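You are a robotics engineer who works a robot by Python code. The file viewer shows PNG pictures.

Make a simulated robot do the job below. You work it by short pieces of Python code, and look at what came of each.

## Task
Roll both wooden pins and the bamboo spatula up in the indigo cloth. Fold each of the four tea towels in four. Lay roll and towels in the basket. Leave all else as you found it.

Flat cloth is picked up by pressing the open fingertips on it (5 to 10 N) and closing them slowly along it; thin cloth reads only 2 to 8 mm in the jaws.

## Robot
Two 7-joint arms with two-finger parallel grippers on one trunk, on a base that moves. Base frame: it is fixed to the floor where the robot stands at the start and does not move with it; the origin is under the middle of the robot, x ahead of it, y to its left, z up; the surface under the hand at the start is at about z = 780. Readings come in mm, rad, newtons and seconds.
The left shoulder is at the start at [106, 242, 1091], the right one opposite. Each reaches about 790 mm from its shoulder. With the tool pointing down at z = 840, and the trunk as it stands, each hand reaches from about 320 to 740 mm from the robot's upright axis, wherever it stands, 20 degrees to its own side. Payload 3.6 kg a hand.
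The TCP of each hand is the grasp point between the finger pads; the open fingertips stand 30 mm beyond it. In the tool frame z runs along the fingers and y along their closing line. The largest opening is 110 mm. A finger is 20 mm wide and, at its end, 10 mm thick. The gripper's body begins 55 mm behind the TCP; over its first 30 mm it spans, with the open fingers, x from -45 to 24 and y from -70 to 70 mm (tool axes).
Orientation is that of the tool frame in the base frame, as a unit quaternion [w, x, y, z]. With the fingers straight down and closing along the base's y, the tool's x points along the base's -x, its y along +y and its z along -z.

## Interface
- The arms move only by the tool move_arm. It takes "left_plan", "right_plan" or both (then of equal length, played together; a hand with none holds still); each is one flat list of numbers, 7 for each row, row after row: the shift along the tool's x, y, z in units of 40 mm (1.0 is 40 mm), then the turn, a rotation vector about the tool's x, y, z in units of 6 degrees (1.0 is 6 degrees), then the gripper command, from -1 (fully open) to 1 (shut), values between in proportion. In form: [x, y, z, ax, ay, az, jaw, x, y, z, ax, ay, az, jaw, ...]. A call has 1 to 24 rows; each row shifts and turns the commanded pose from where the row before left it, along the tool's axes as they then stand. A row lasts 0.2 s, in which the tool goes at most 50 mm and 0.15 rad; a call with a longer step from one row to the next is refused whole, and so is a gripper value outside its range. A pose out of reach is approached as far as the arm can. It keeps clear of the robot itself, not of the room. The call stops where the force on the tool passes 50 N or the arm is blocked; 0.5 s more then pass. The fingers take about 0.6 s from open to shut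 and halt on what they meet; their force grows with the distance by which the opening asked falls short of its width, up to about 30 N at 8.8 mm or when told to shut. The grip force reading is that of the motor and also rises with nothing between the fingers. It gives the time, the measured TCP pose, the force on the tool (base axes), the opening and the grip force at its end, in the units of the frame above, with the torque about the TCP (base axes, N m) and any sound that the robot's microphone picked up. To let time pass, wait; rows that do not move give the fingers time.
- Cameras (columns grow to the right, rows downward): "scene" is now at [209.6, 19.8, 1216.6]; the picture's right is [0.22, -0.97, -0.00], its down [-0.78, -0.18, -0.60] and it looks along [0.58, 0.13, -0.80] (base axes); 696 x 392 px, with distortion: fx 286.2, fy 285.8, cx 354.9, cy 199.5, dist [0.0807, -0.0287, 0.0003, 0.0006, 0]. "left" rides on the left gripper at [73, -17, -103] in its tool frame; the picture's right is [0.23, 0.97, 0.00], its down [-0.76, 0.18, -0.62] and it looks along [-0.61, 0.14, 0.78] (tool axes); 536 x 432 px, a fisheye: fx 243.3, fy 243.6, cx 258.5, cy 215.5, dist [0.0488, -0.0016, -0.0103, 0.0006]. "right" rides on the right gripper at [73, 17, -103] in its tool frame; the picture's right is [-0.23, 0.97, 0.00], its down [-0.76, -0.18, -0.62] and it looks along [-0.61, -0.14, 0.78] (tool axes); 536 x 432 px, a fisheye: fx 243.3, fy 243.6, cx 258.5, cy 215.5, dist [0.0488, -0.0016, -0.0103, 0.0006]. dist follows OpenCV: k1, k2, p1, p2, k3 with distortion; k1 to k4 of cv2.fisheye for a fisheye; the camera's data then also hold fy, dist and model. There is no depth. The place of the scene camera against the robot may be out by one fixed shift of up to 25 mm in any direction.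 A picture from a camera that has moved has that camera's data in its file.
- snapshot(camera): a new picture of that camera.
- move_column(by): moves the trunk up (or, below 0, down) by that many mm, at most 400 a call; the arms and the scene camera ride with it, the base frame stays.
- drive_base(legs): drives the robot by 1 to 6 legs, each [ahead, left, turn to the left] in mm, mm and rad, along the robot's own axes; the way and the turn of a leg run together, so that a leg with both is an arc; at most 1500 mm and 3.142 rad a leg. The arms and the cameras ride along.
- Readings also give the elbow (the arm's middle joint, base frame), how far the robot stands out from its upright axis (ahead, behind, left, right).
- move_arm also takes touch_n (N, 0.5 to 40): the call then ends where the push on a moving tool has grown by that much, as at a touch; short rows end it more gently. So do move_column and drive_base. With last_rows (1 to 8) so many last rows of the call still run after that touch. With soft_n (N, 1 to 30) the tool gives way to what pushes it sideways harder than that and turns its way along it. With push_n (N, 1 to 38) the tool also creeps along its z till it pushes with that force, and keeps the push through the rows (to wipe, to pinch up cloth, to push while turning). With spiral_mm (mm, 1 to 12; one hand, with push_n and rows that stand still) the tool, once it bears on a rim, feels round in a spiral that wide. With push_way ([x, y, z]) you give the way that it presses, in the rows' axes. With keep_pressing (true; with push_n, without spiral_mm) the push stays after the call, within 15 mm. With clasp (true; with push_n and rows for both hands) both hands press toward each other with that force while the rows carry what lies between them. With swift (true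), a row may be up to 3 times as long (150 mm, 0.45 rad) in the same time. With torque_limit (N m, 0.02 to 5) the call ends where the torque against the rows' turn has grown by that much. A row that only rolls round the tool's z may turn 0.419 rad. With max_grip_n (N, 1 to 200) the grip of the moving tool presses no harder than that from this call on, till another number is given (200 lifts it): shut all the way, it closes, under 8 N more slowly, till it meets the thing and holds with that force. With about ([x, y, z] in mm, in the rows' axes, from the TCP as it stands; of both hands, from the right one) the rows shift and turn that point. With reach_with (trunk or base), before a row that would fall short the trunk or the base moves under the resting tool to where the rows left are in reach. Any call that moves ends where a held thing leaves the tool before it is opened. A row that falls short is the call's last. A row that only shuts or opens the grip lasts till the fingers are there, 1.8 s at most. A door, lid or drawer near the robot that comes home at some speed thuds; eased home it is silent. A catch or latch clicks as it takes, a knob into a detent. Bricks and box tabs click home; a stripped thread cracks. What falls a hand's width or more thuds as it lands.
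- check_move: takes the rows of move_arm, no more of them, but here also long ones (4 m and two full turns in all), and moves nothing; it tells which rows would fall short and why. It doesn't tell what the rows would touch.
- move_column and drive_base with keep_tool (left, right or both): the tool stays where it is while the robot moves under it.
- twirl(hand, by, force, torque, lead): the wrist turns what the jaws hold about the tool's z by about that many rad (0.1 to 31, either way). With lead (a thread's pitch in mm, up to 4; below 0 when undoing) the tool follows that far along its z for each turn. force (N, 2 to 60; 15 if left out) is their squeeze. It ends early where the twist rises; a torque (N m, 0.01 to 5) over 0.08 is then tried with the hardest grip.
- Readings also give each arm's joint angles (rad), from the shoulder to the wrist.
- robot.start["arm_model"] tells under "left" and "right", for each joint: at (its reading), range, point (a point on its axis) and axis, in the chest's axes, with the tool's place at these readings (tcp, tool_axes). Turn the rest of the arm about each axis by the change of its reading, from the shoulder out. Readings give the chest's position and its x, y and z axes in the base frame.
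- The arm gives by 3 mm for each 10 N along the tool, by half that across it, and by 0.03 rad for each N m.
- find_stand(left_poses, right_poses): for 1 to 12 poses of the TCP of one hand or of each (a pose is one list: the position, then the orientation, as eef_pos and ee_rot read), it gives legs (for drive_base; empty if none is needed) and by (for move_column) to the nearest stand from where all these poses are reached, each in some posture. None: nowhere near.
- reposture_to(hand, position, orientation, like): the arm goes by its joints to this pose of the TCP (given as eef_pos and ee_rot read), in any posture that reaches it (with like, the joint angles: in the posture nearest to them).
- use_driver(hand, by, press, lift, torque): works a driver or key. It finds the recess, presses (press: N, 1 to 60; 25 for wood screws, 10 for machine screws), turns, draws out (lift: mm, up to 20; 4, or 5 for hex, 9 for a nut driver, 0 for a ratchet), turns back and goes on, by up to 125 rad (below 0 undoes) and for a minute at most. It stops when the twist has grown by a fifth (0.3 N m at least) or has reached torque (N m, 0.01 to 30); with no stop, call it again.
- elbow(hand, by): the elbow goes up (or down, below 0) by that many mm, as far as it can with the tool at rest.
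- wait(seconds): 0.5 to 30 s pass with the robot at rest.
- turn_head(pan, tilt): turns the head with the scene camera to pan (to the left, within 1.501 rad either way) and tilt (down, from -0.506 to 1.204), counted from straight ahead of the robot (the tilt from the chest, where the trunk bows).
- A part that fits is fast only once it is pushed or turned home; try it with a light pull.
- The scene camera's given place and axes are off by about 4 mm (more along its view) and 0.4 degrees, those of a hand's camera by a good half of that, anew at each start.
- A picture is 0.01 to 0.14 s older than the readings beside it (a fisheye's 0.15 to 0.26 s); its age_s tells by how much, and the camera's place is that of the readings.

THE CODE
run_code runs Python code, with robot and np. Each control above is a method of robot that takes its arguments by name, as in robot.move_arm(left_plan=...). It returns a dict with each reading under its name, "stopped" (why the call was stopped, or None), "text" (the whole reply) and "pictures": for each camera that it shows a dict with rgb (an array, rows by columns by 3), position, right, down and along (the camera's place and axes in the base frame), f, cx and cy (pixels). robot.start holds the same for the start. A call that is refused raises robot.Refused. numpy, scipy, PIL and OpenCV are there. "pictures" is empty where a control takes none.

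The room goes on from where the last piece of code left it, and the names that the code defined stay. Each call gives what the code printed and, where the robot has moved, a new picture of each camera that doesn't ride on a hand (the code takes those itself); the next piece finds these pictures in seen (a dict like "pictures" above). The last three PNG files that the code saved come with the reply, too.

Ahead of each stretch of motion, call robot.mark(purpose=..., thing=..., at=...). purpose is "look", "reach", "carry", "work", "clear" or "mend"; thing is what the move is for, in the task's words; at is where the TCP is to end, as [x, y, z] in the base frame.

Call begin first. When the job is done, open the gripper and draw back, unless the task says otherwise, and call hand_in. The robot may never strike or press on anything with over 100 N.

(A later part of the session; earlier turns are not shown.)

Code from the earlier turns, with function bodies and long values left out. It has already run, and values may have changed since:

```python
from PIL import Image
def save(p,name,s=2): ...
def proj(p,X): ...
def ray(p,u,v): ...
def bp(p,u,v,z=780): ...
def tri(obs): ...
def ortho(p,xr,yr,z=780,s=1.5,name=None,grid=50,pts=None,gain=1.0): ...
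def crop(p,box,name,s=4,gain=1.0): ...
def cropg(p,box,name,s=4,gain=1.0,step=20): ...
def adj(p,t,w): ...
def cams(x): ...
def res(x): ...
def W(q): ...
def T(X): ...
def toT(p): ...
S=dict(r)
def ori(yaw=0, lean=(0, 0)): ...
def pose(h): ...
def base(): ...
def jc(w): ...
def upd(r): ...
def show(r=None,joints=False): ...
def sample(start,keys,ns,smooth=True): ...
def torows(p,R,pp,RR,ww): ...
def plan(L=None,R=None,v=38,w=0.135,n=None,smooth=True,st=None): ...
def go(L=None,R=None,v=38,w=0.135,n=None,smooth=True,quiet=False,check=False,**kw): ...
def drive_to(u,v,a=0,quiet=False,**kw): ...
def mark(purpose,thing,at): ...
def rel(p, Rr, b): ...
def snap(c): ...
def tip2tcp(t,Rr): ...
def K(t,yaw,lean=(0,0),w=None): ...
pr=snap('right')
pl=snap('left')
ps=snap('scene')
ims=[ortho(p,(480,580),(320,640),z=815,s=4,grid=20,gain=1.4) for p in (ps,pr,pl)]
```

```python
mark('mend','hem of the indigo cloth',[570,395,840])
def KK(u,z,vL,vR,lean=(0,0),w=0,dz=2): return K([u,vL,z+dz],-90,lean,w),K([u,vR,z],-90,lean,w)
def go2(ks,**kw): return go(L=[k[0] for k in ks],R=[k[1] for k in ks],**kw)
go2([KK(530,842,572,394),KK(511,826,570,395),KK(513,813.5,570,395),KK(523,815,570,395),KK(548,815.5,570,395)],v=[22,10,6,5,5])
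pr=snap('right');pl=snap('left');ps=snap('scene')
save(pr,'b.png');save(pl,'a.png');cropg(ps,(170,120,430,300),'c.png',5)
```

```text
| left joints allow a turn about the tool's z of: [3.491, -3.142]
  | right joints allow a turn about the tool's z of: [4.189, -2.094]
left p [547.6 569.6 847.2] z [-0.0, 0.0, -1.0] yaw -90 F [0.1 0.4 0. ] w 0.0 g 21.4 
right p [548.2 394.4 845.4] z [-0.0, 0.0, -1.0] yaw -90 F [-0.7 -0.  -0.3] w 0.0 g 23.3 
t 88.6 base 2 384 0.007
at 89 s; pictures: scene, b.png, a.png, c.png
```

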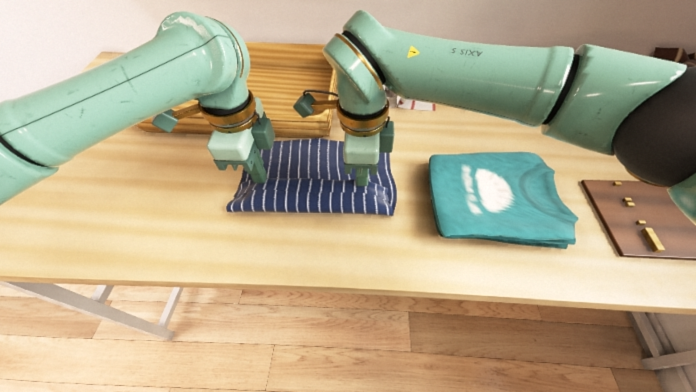

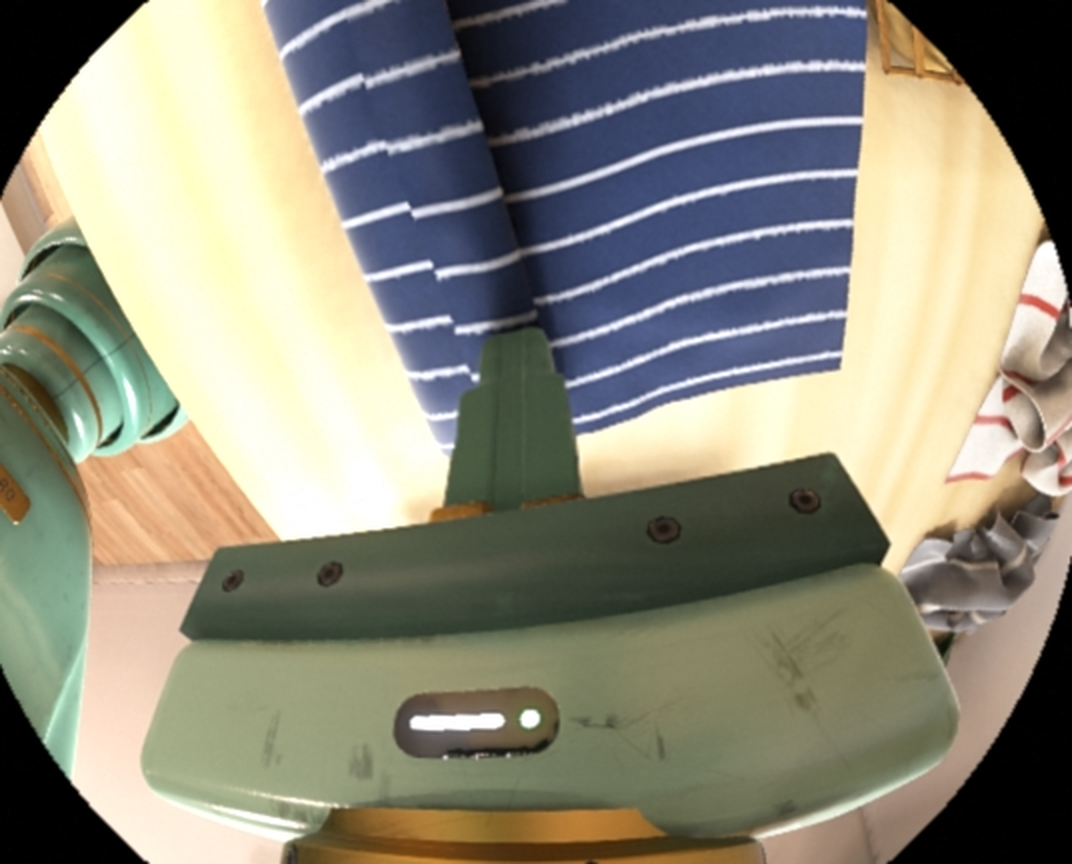

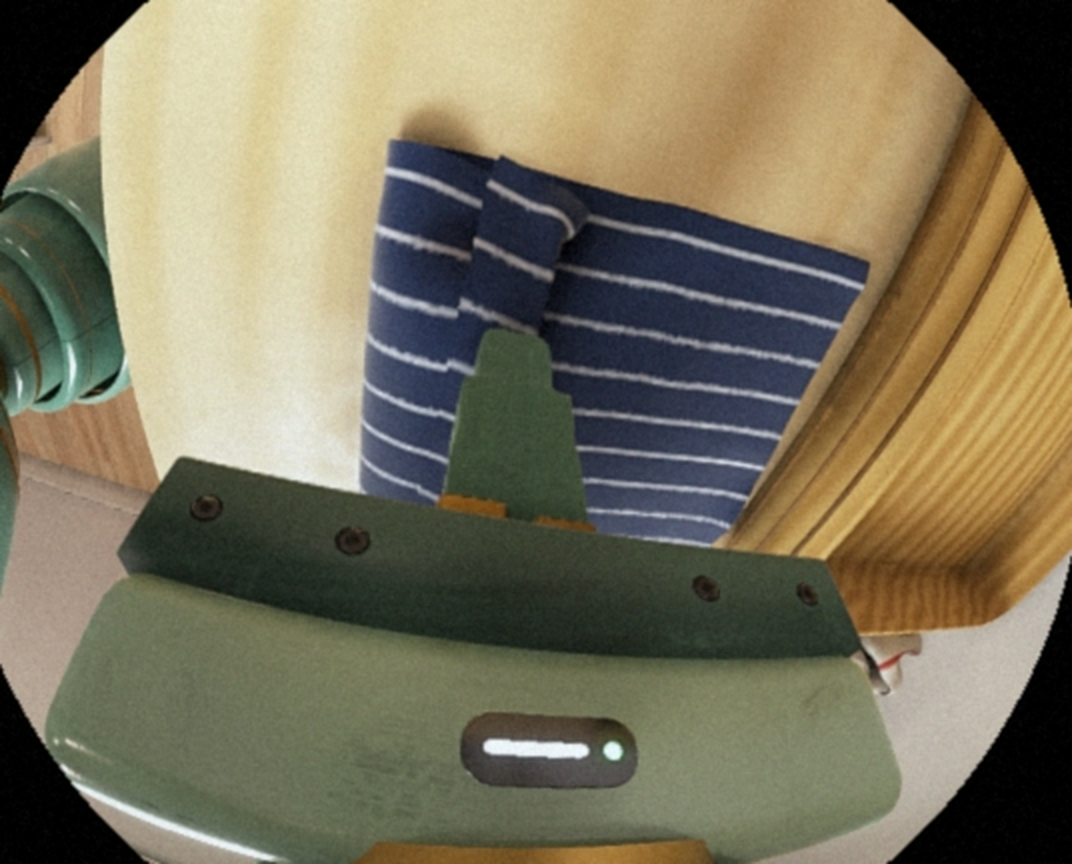

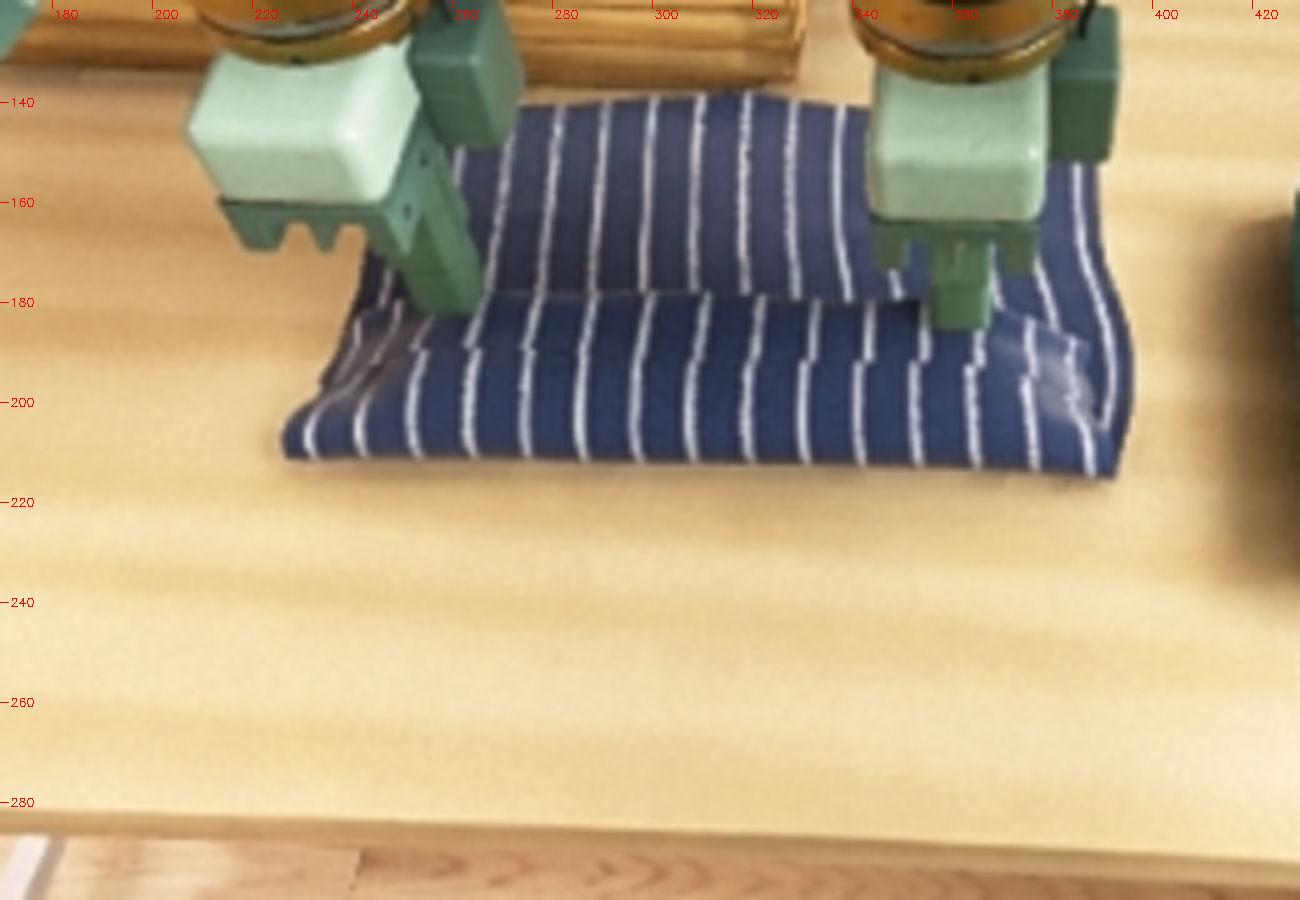

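```python
HIST=[]
_snap=snap
def snap(c):
    p=_snap(c); HIST.append((c,S['time'],p)); return p
pp=dict(pr); pp['position']=np.array([624.1,440.9,983.3])
print(pr['position'])
for a,b in [((152.3,133),(227.75,165.25)),((143,110.8),(218.25,136.75)),((132.8,87.3),(206.25,107.25))]:
    print(tri([(pp,*a),(pr,*b)]))
print('cloth corner',tri([(pp,349.8,151.3),(pr,420,184.3)]))
pq=dict(pl); pq['position']=np.array([593.1,672.3,982.8])
for a,b in [((166.3,106.3),(243.5,91.5)),((160.3,130),(237,120.5)),((155.3,154.5),(230.5,151)),((153.3,177.5),(223.8,182))]:
    print(tri([(pq,*a),(pl,*b)]))
print('cloth corner',tri([(pq,347,125.5),(pl,434.3,131.5)]))
cropg(pr,(150,20,300,230),'b.png',6,gain=1.4)
```

```text
[566.4 467.1 948. ]
(array([531.4, 404.8, 811.4]), [0.001243182295232095, 0.0012431822951883306])
(array([530.7, 423.5, 809.5]), [0.28212195889285213, 0.282121958892852])
(array([529.5, 442.8, 808.4]), [0.07278203082435034, 0.07278203082425812])
cloth corner (array([686.3, 338.3, 779.7]), [0.289235085715575, 0.28923508571568135])
(array([527.8, 613.3, 783.9]), [0.02036944120423443, 0.020369441204260392])
(array([527.9, 596.2, 796. ]), [0.048755561102975895, 0.04875556110291157])
(array([527.9, 578.7, 806.6]), [0.24776028306674291, 0.24776028306660527])
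(array([527.3, 557.7, 810. ]), [0.2507447735447067, 0.2507447735447332])
cloth corner (array([682.3, 630.6, 779.4]), [0.13662920358264377, 0.13662920358291608])
at 89 s; pictures: b.png
```

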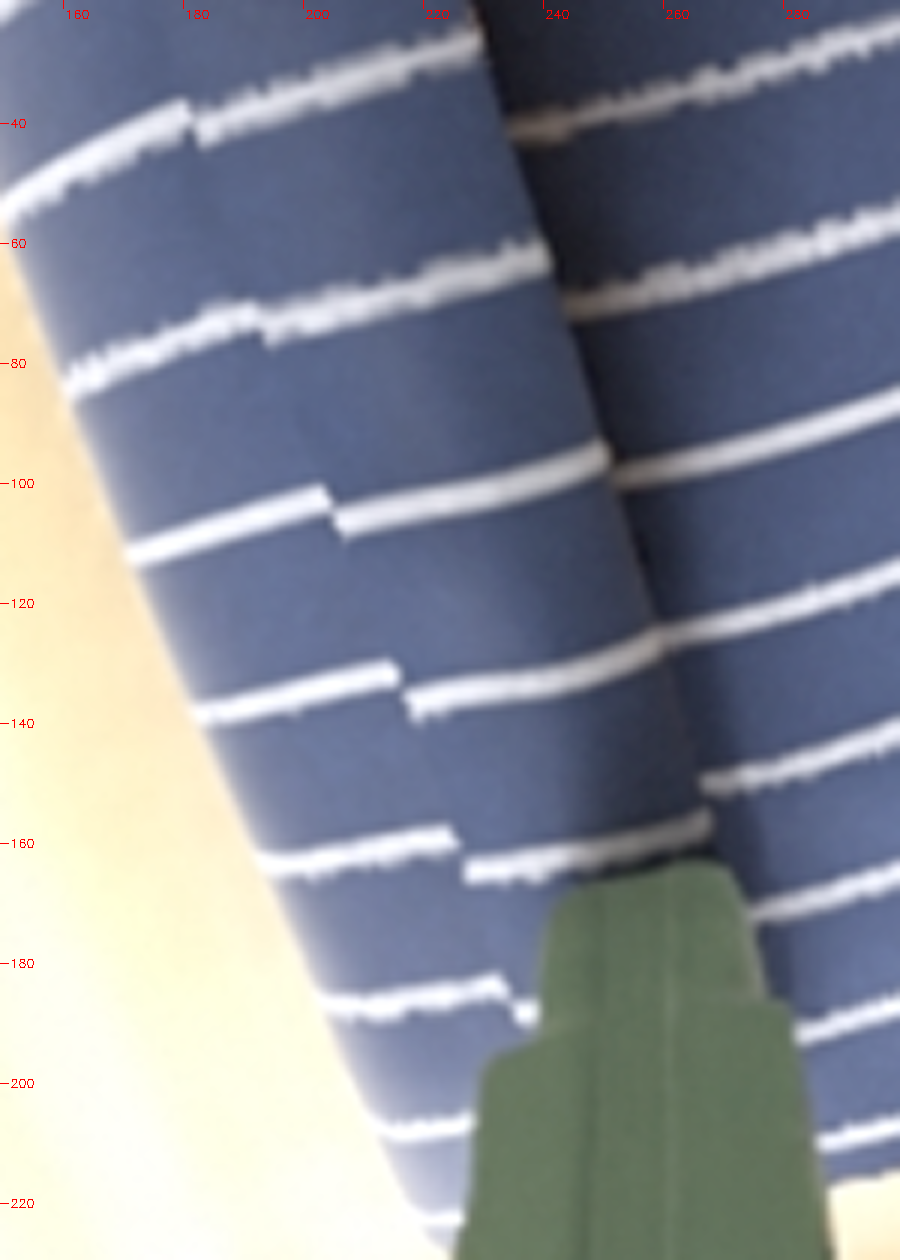

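```python
H={}
for h in ('right','left'):
    p,_=pose(h); k=[(p+[-2,0,-8],None,None)]
    r=go(**({'R':k} if h=='right' else {'L':k}),v=1.2,touch_n=1.5)
    H[h]=pose(h)[0][2]-30
print(H)
pr=snap('right');pl=snap('left');ps=snap('scene')
cropg(pr,(150,20,300,230),'b.png',5,gain=1.4);cropg(pl,(170,60,320,260),'a.png',5,gain=1.4);cropg(ps,(170,120,430,300),'c.png',5)
```

```text
STOPPED: stopped in row 7 (right hand): the force on the tool changed by as much as was asked; the commanded pose now lies on the row's line, as far along as the tool got
  | right joints allow a turn about the tool's z of: [4.189, -2.094]
  | stopped in row 7 (right hand): the force on the tool changed by as much as was asked; the commanded pose now lies on the row's line, as far along as the tool got
left p [547.6 569.6 847.1] z [-0.0, 0.0, -1.0] yaw -90 F [ 0.1  0.4 -0.1] w 0.0 g 20.8 
right p [546.1 394.8 840.7] z [-0.0, 0.0, -1.0] yaw -90 F [ 0.2 -0.1  0.2] w 0.0 g 23.6 
t 92.3 base 2 384 0.007
  | left joints allow a turn about the tool's z of: [3.491, -3.142]
left p [544.9 569.5 839.6] z [-0.0, 0.0, -1.0] yaw -90 F [0.2 0.3 0. ] w 0.0 g 21.0 
right p [546.1 394.9 840.8] z [-0.0, 0.0, -1.0] yaw -90 F [ 0.1 -0.4  0.3] w 0.0 g 23.5 
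t 94.2 base 2 384 0.007
{'right': np.float64(810.7), 'left': np.float64(809.6)}
at 94 s; pictures: scene, b.png, a.png, c.png
```

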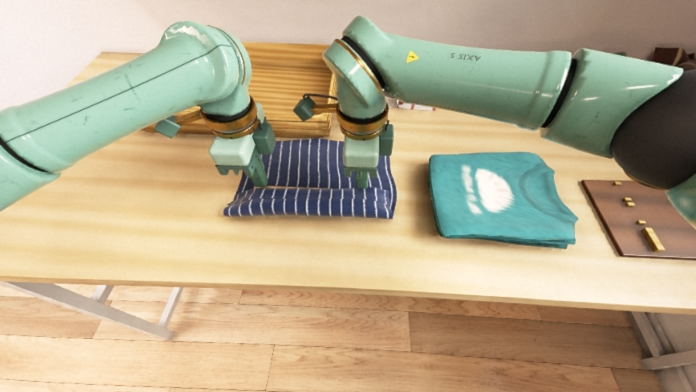

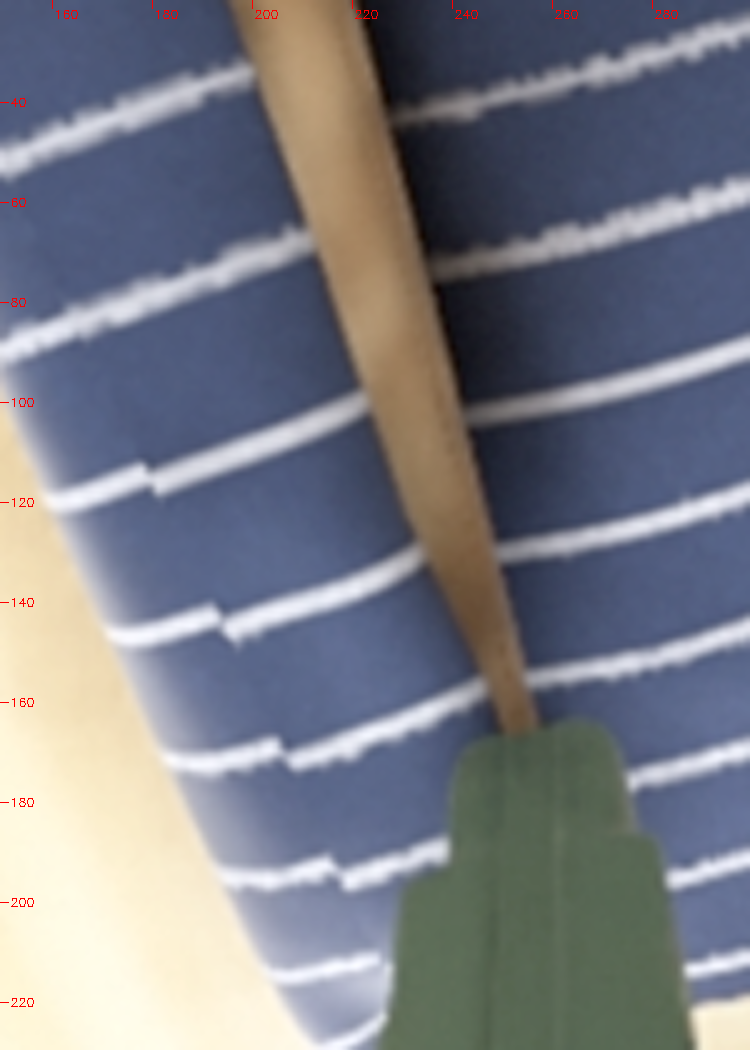

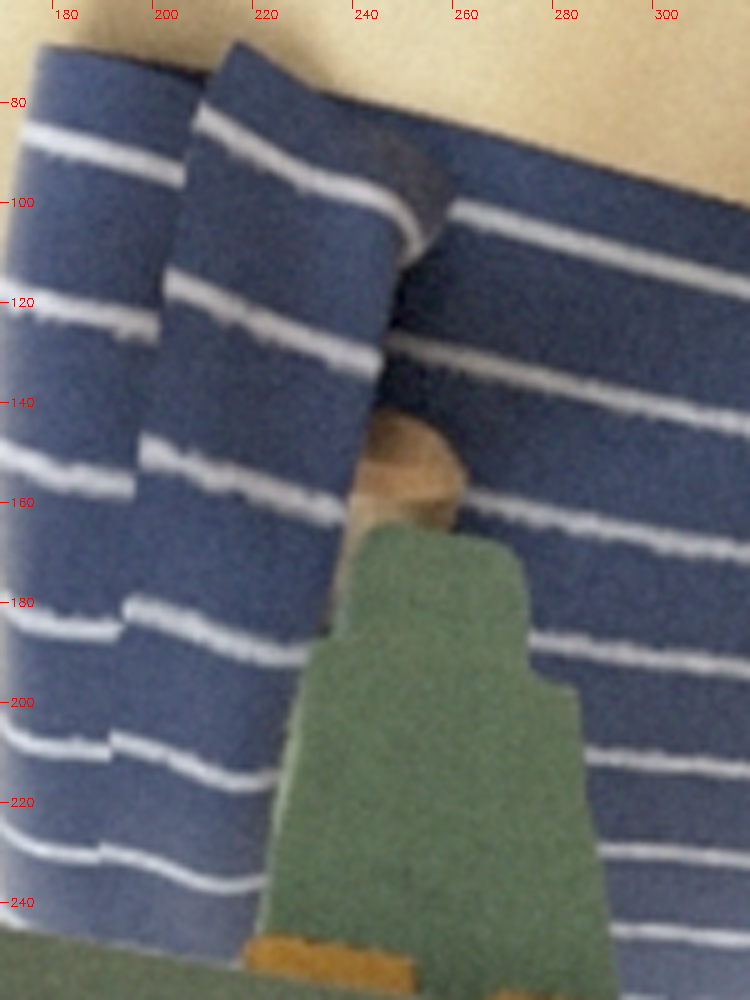

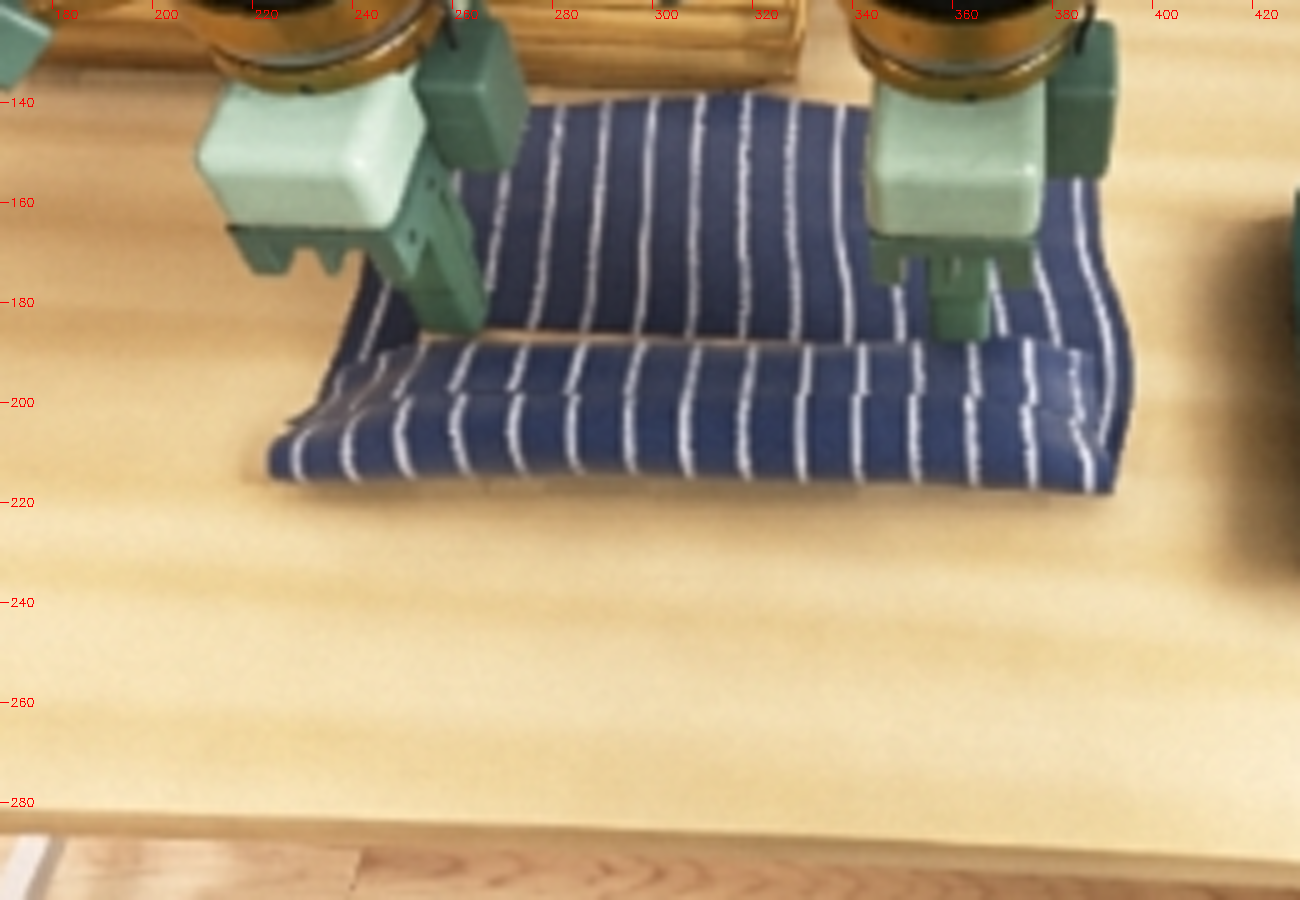

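```python
ims=[ortho(p,(470,580),(320,640),z=808,s=4,grid=20,gain=1.4) for p in (ps,pr,pl)]
Image.fromarray(np.vstack(ims)).save('o1.png')
print(ps['position'],pr['position'],pl['position'])
save(pl,'a.png');save(pr,'b.png')
```

```text
[ 231.   383.4 1211.6] [564.4 467.7 943.7] [528.3 643.1 941.9]
at 94 s; pictures: o1.png, a.png, b.png
```

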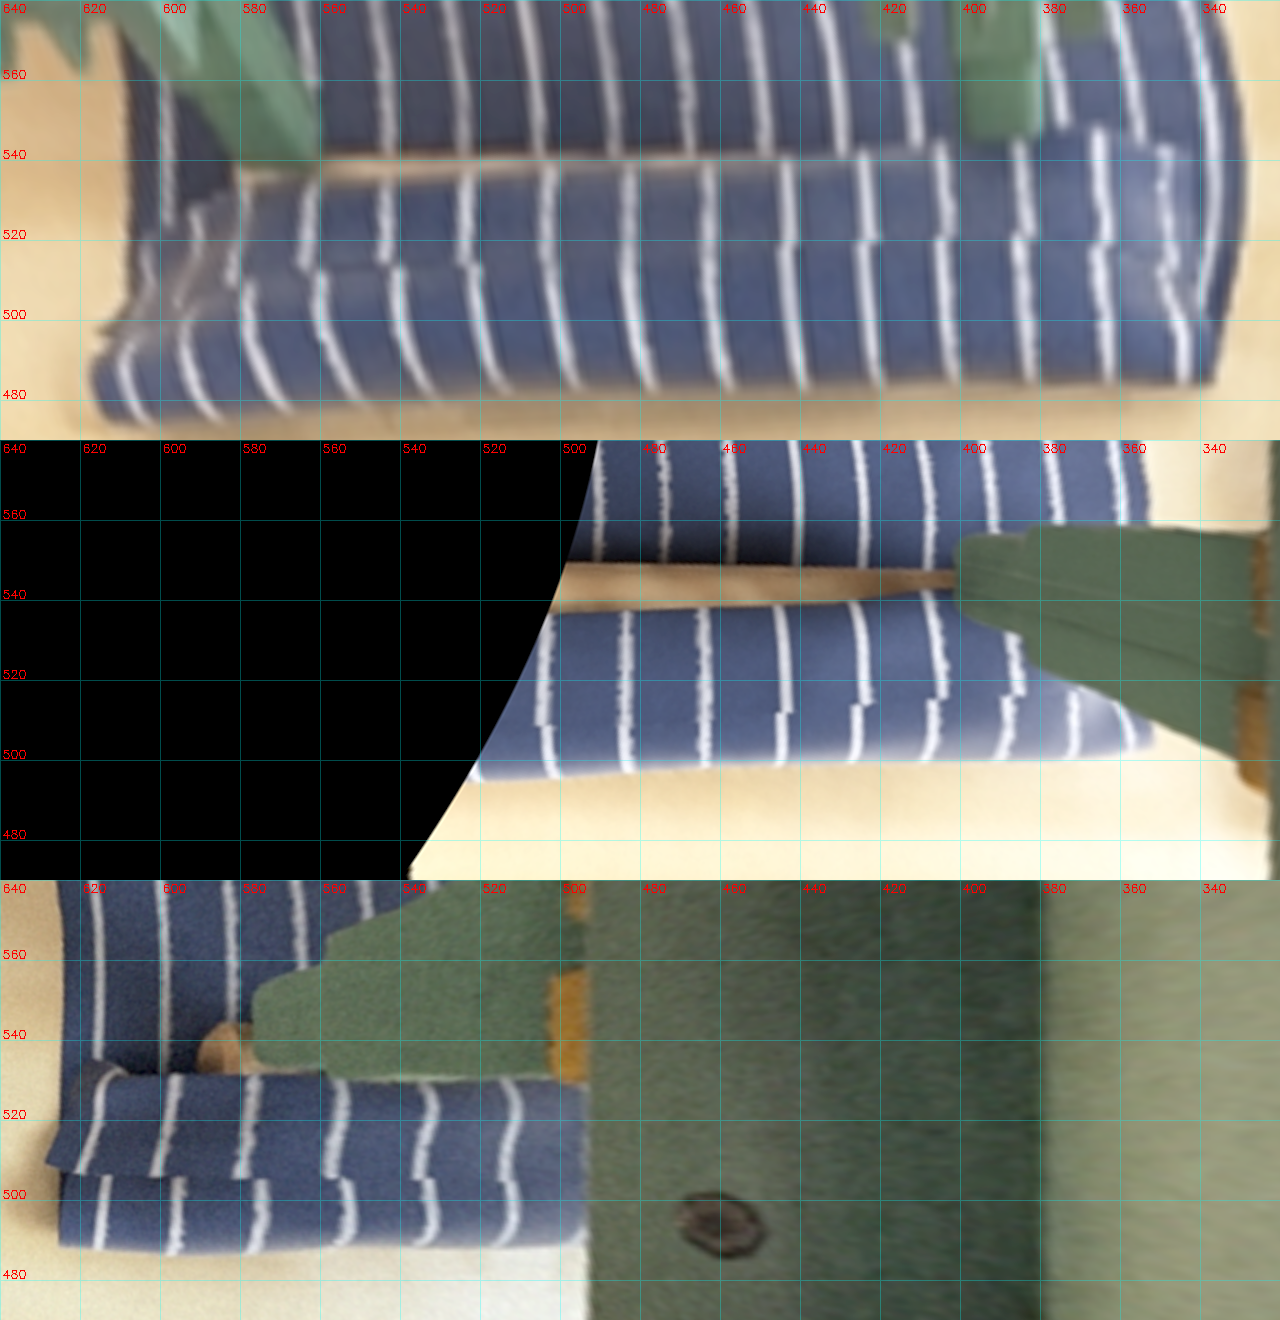

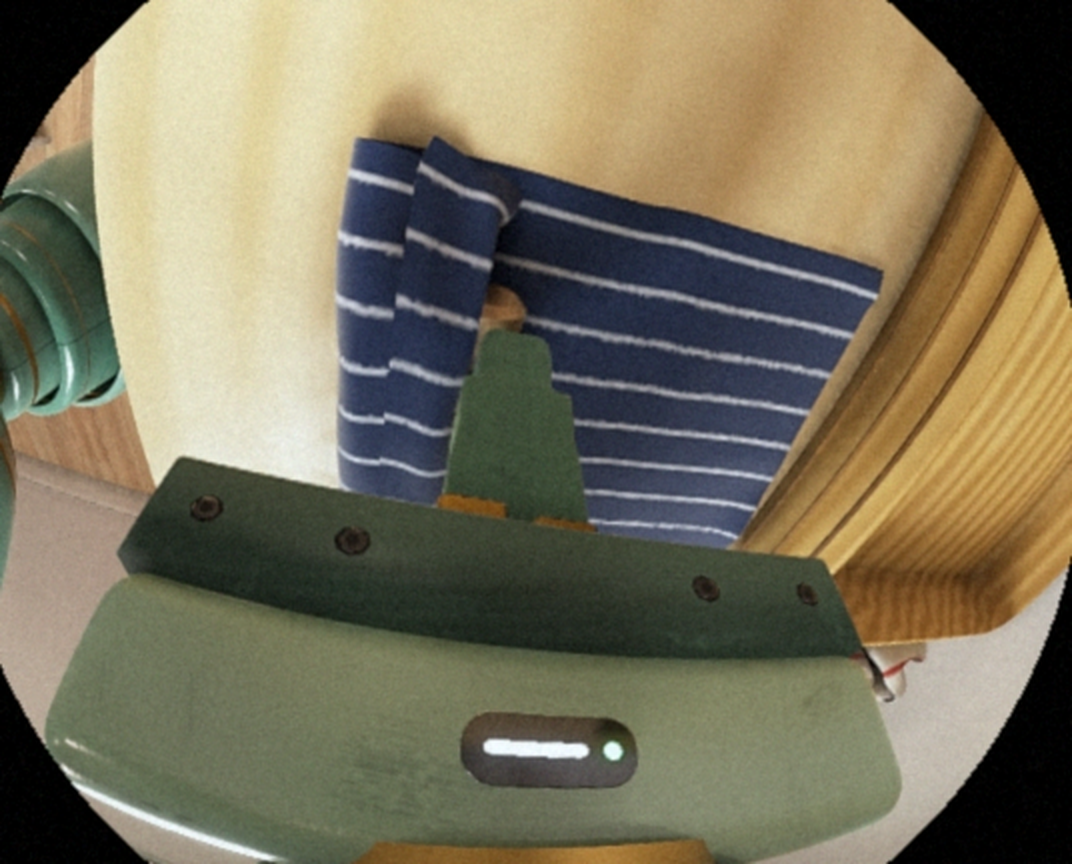

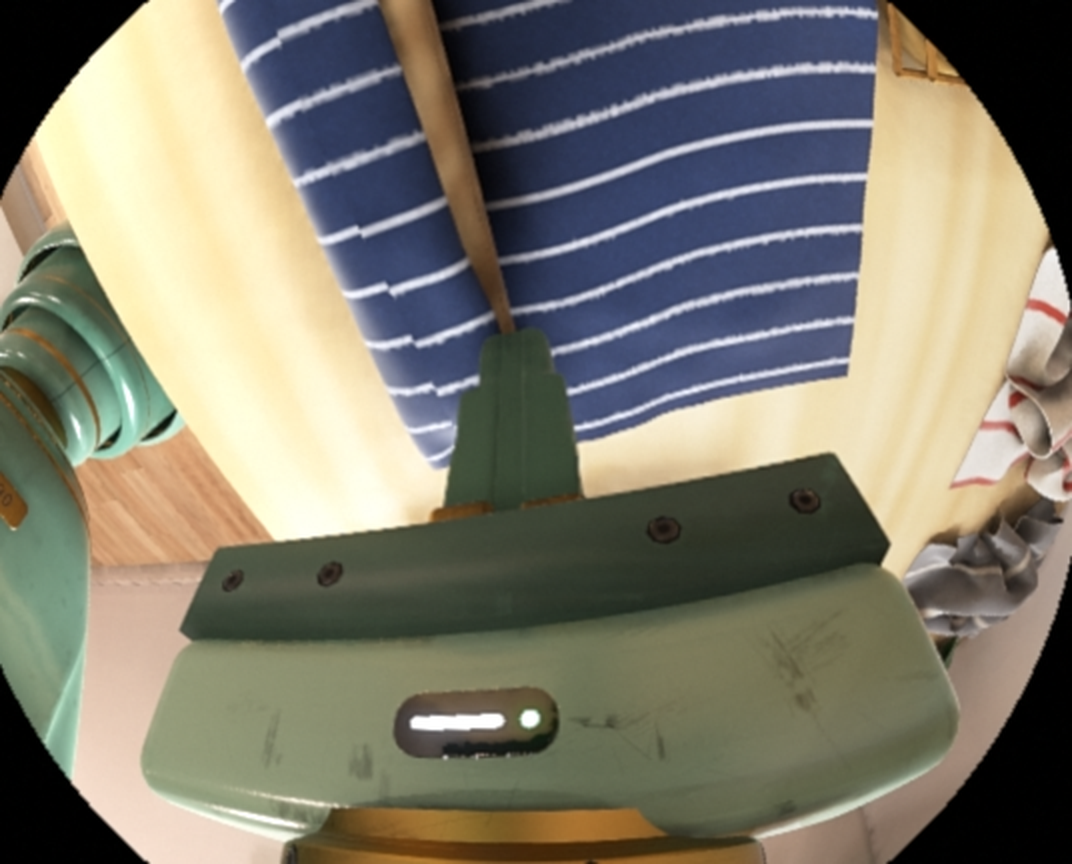

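```python
mark('mend','near flap of the indigo cloth',[432,354,814])
def KK(uL,uR,z,vL,vR,lean=(0,0),w=0,dz=2.3): return K([uL,vL,z+dz],-90,lean,w),K([uR,vR,z],-90,lean,w)
go(L=[K([553,575,815],-90),K([562,603,806],-90),K([553,604,787],-90),K([490,604,786.5],-90)],R=[K([555,390,815],-90),K([570,356,805],-90),K([561,353,784.5],-90),K([498,353,784],-90)],v=[8,12,8,8])
pr=snap('right');pl=snap('left');ps=snap('scene')
save(pr,'b.png');save(pl,'a.png');cropg(ps,(170,120,430,300),'c.png',5)
```

```text
| left joints allow a turn about the tool's z of: [3.491, -2.967]
  | right joints allow a turn about the tool's z of: [4.014, -2.443]
left p [490.1 603.8 816.6] z [-0.0, -0.0, -1.0] yaw -90 F [ 0.   0.  -0.2] w 0.0 g 20.9 
right p [498.4 351.6 813.6] z [0.0, -0.0, -1.0] yaw -90 F [ 0.1 -0.3 -0.2] w 0.0 g 23.6 
t 98.1 base 2 384 0.007
at 98 s; pictures: scene, b.png, a.png, c.png
```

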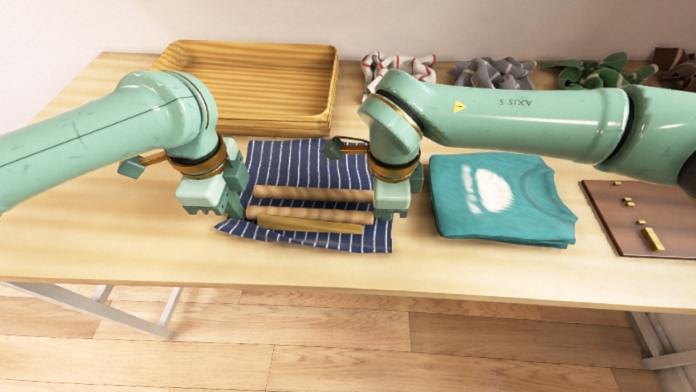

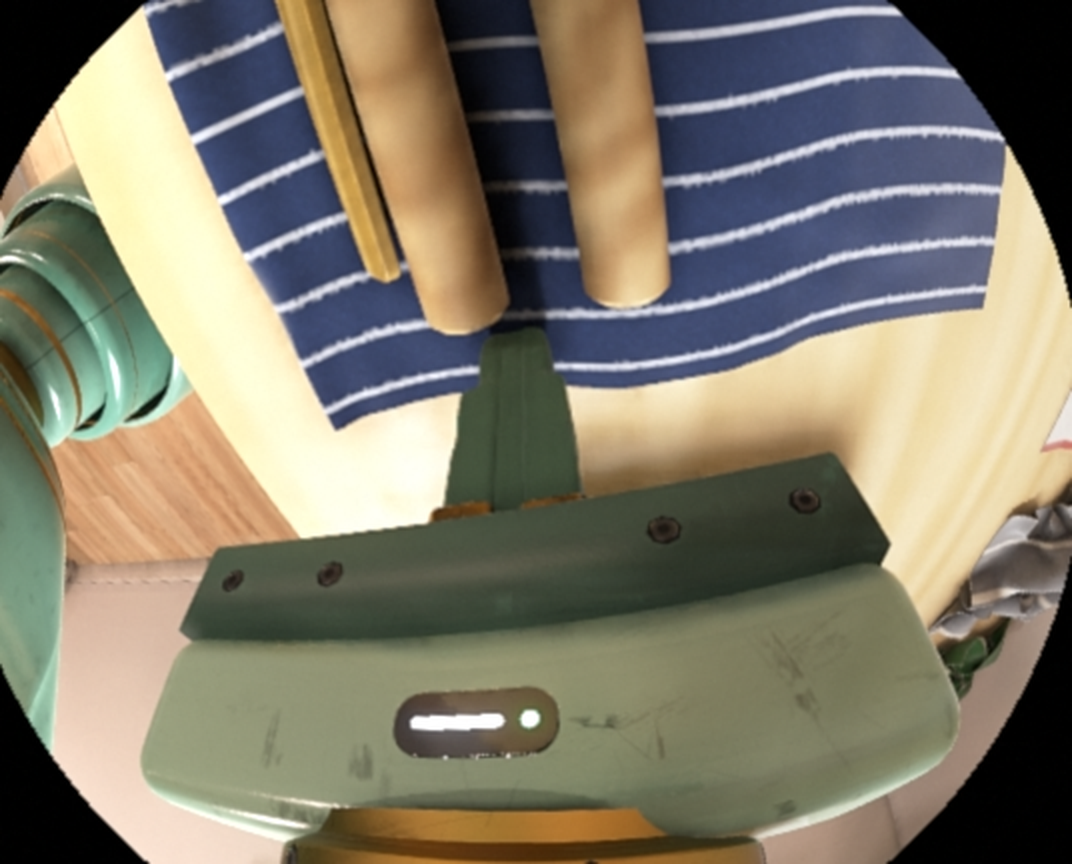

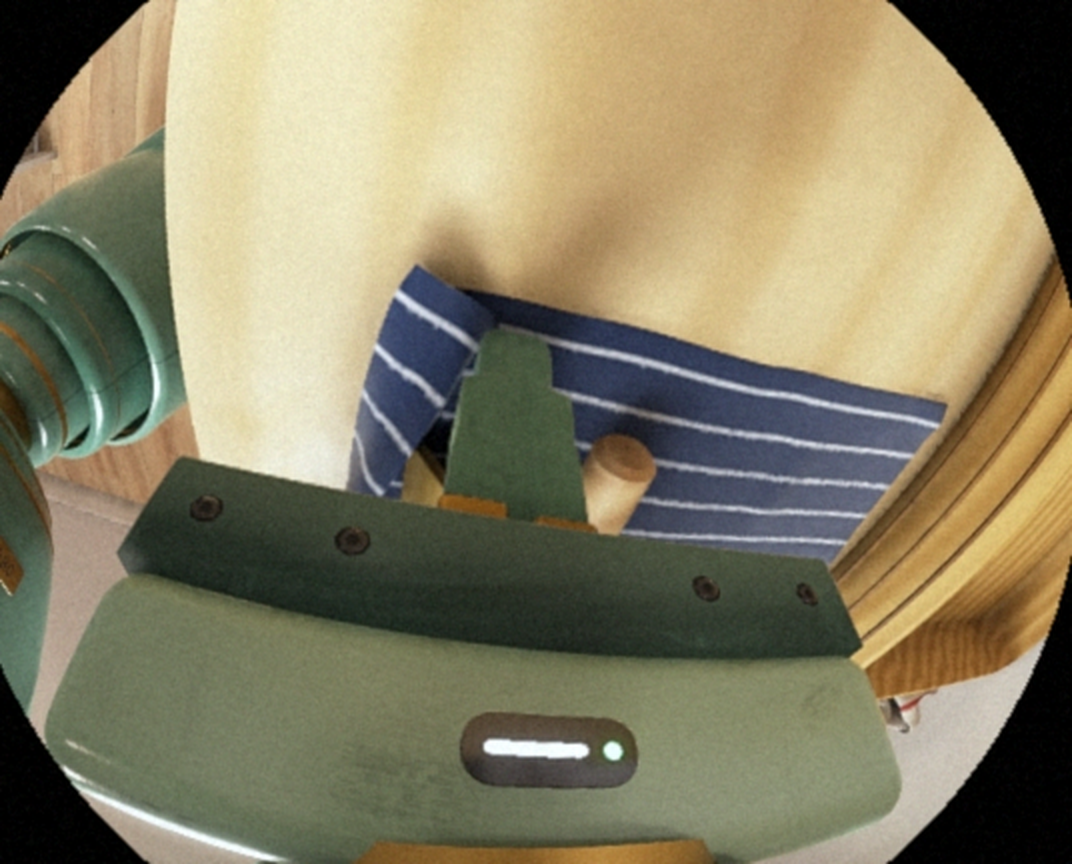

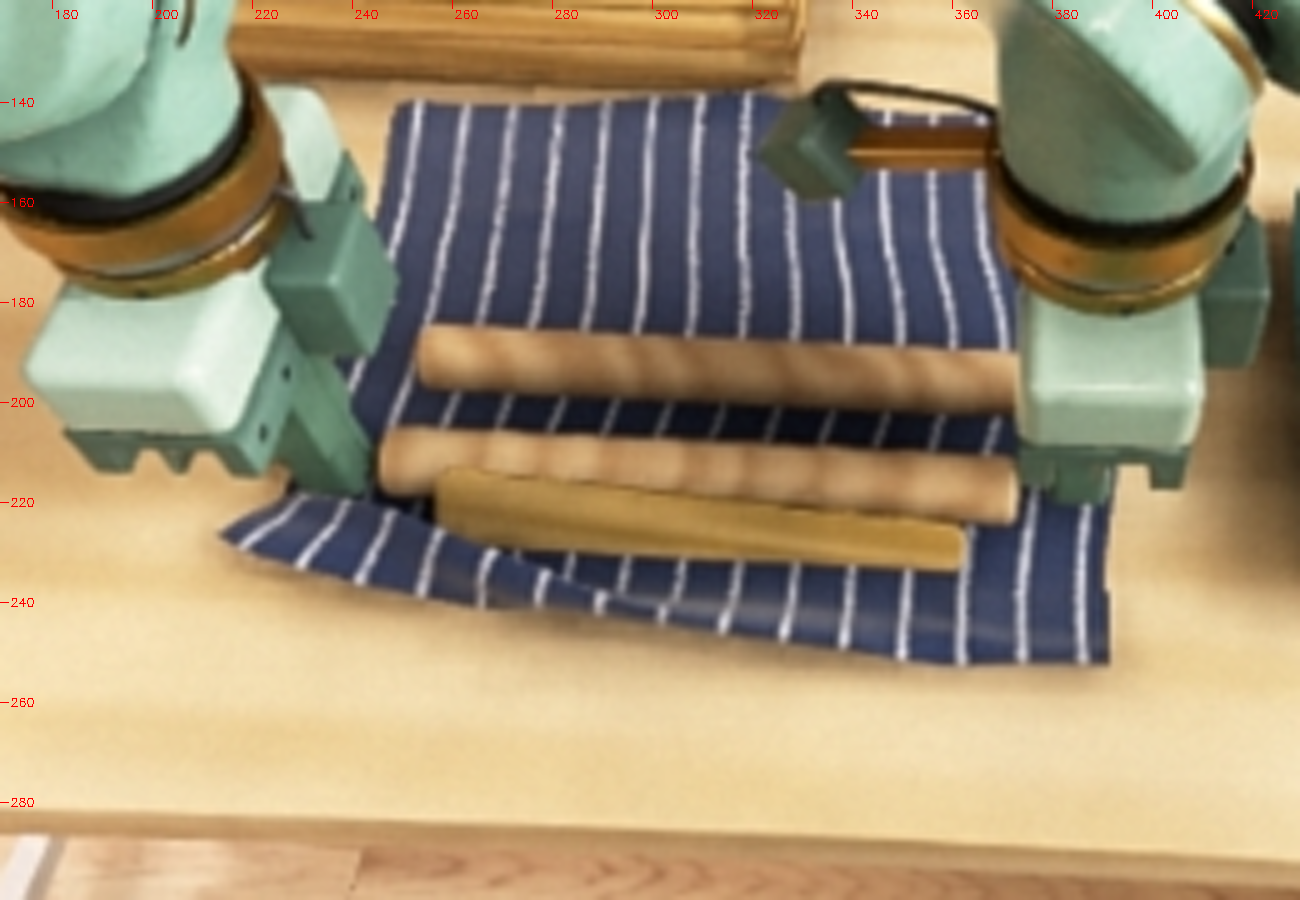

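```python
ims=[ortho(p,(380,560),(320,650),z=784,s=3,grid=20,gain=1.5) for p in (ps,pr,pl)]
Image.fromarray(np.vstack(ims)).save('o1.png')
cropg(pr,(60,0,260,230),'b.png',5,gain=1.6)
cropg(ps,(205,200,400,265),'c.png',9,gain=1.6)
```

```text
at 98 s; pictures: o1.png, b.png, c.png
```

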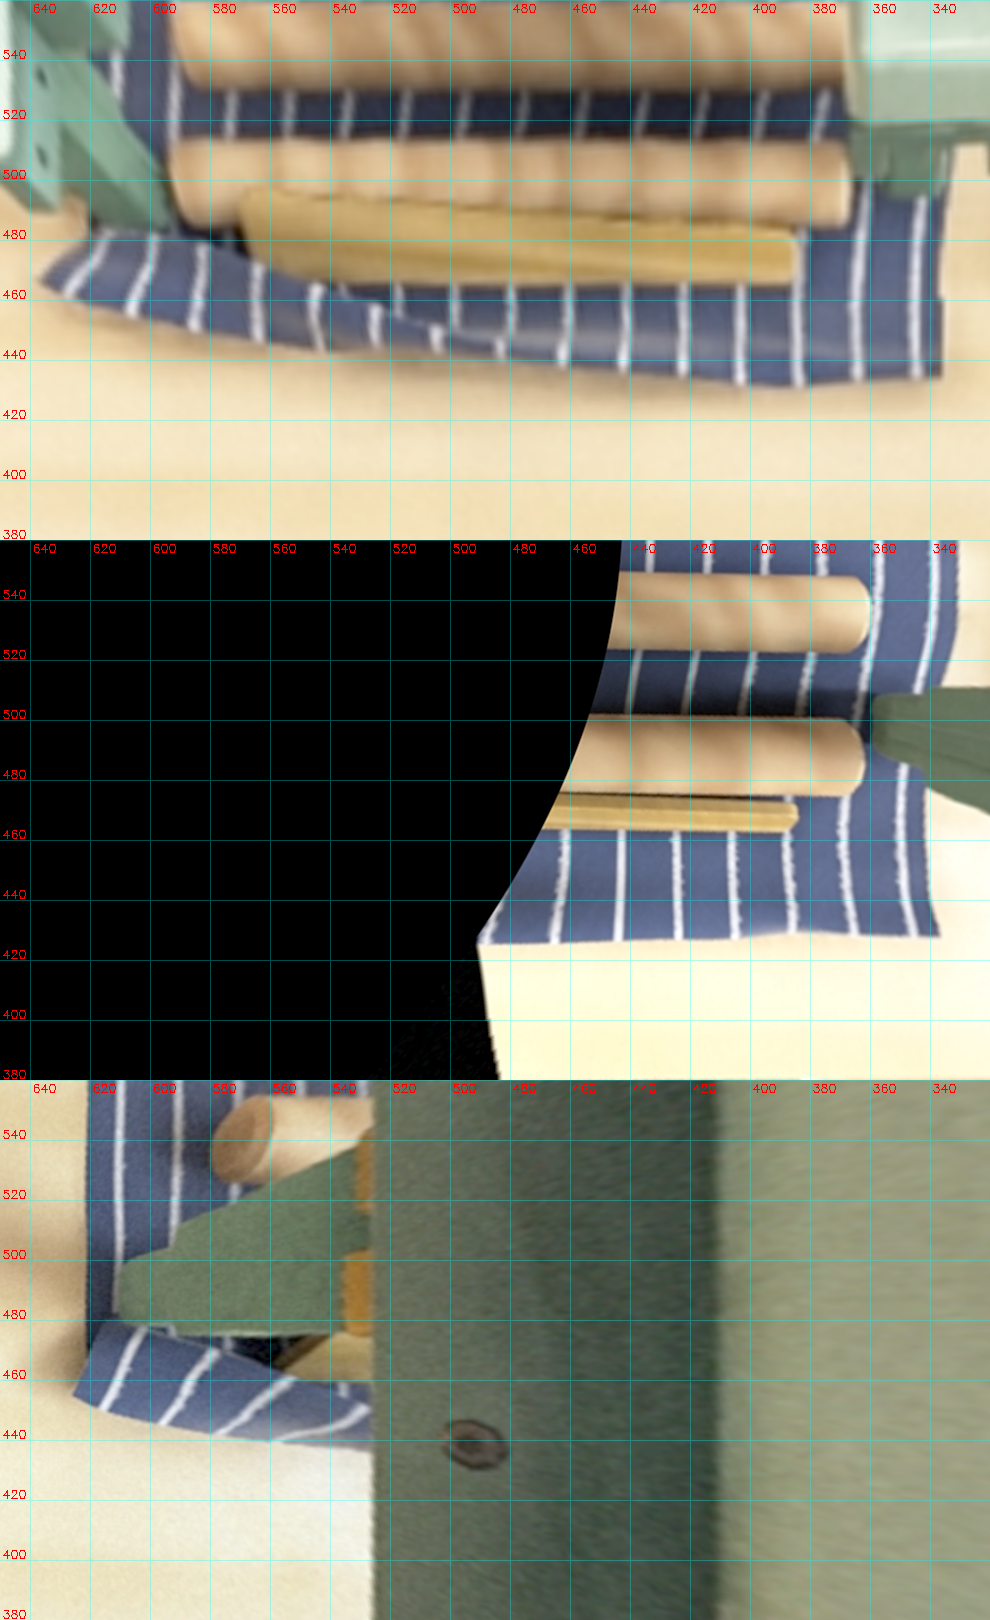

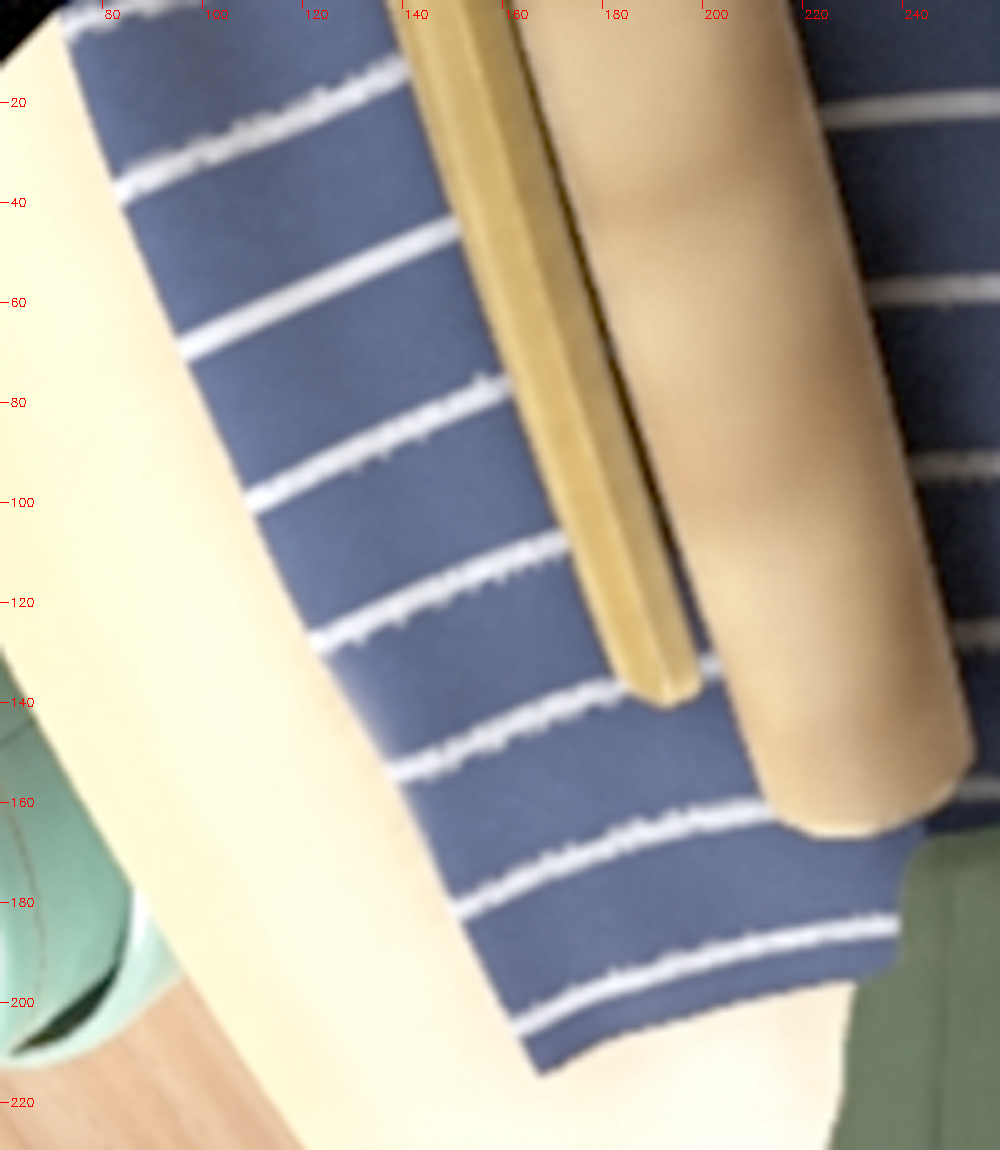

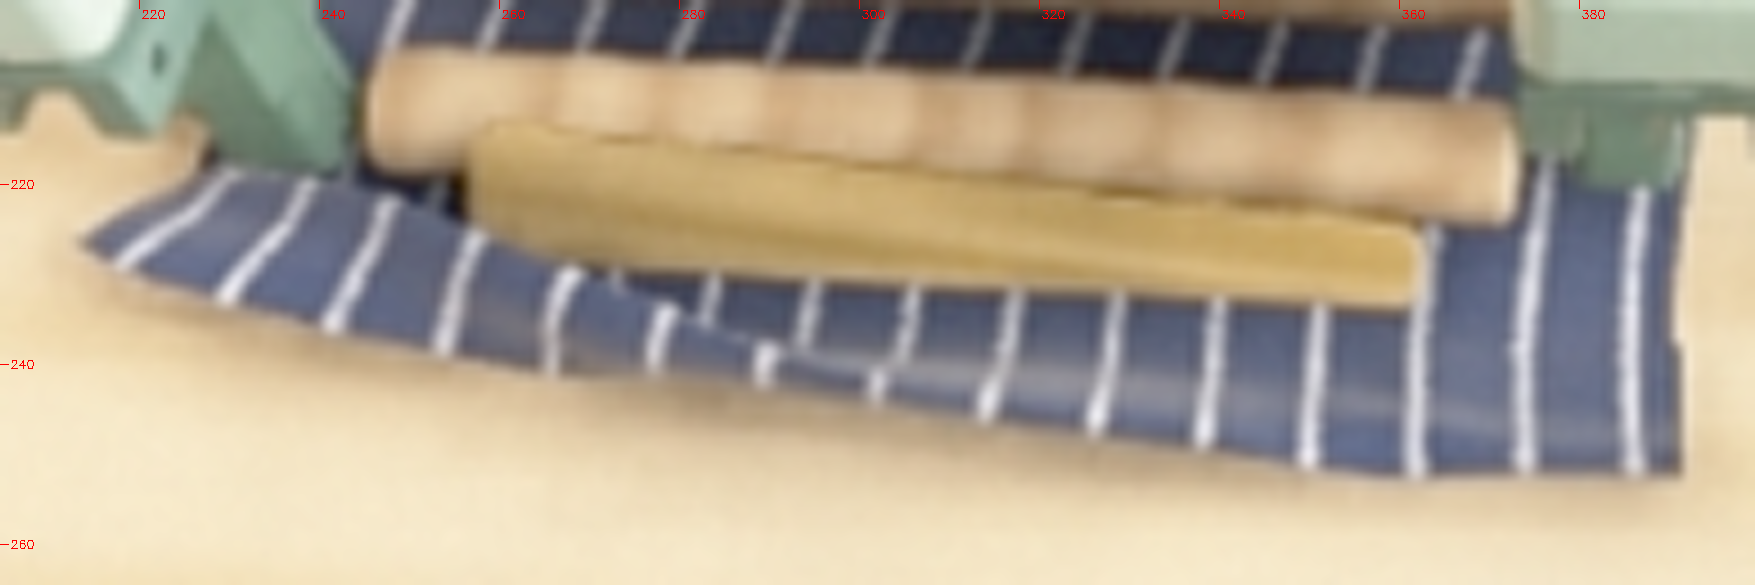

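```python
mark('mend','near flap of the indigo cloth',[430,353,813])
go(L=[K([440,605,788.5],-90)],R=[K([470,353,786],-90)],v=8)
pr=snap('right');pl=snap('left');ps=snap('scene')
save(pr,'b.png');save(pl,'a.png');cropg(ps,(170,120,430,300),'c.png',5)
```

```text
| left joints allow a turn about the tool's z of: [3.665, -2.793]
  | right joints allow a turn about the tool's z of: [4.014, -2.443]
left p [440.1 605.4 818.3] z [-0.0, 0.0, -1.0] yaw -90 F [0.2 0.3 0.1] w 0.0 g 20.4 
right p [469.7 353.8 816.3] z [0.0, -0.0, -1.0] yaw -90 F [ 0.1 -0.4  0.4] w 0.0 g 23.4 
t 99.9 base 2 384 0.007
at 100 s; pictures: scene, b.png, a.png, c.png
```

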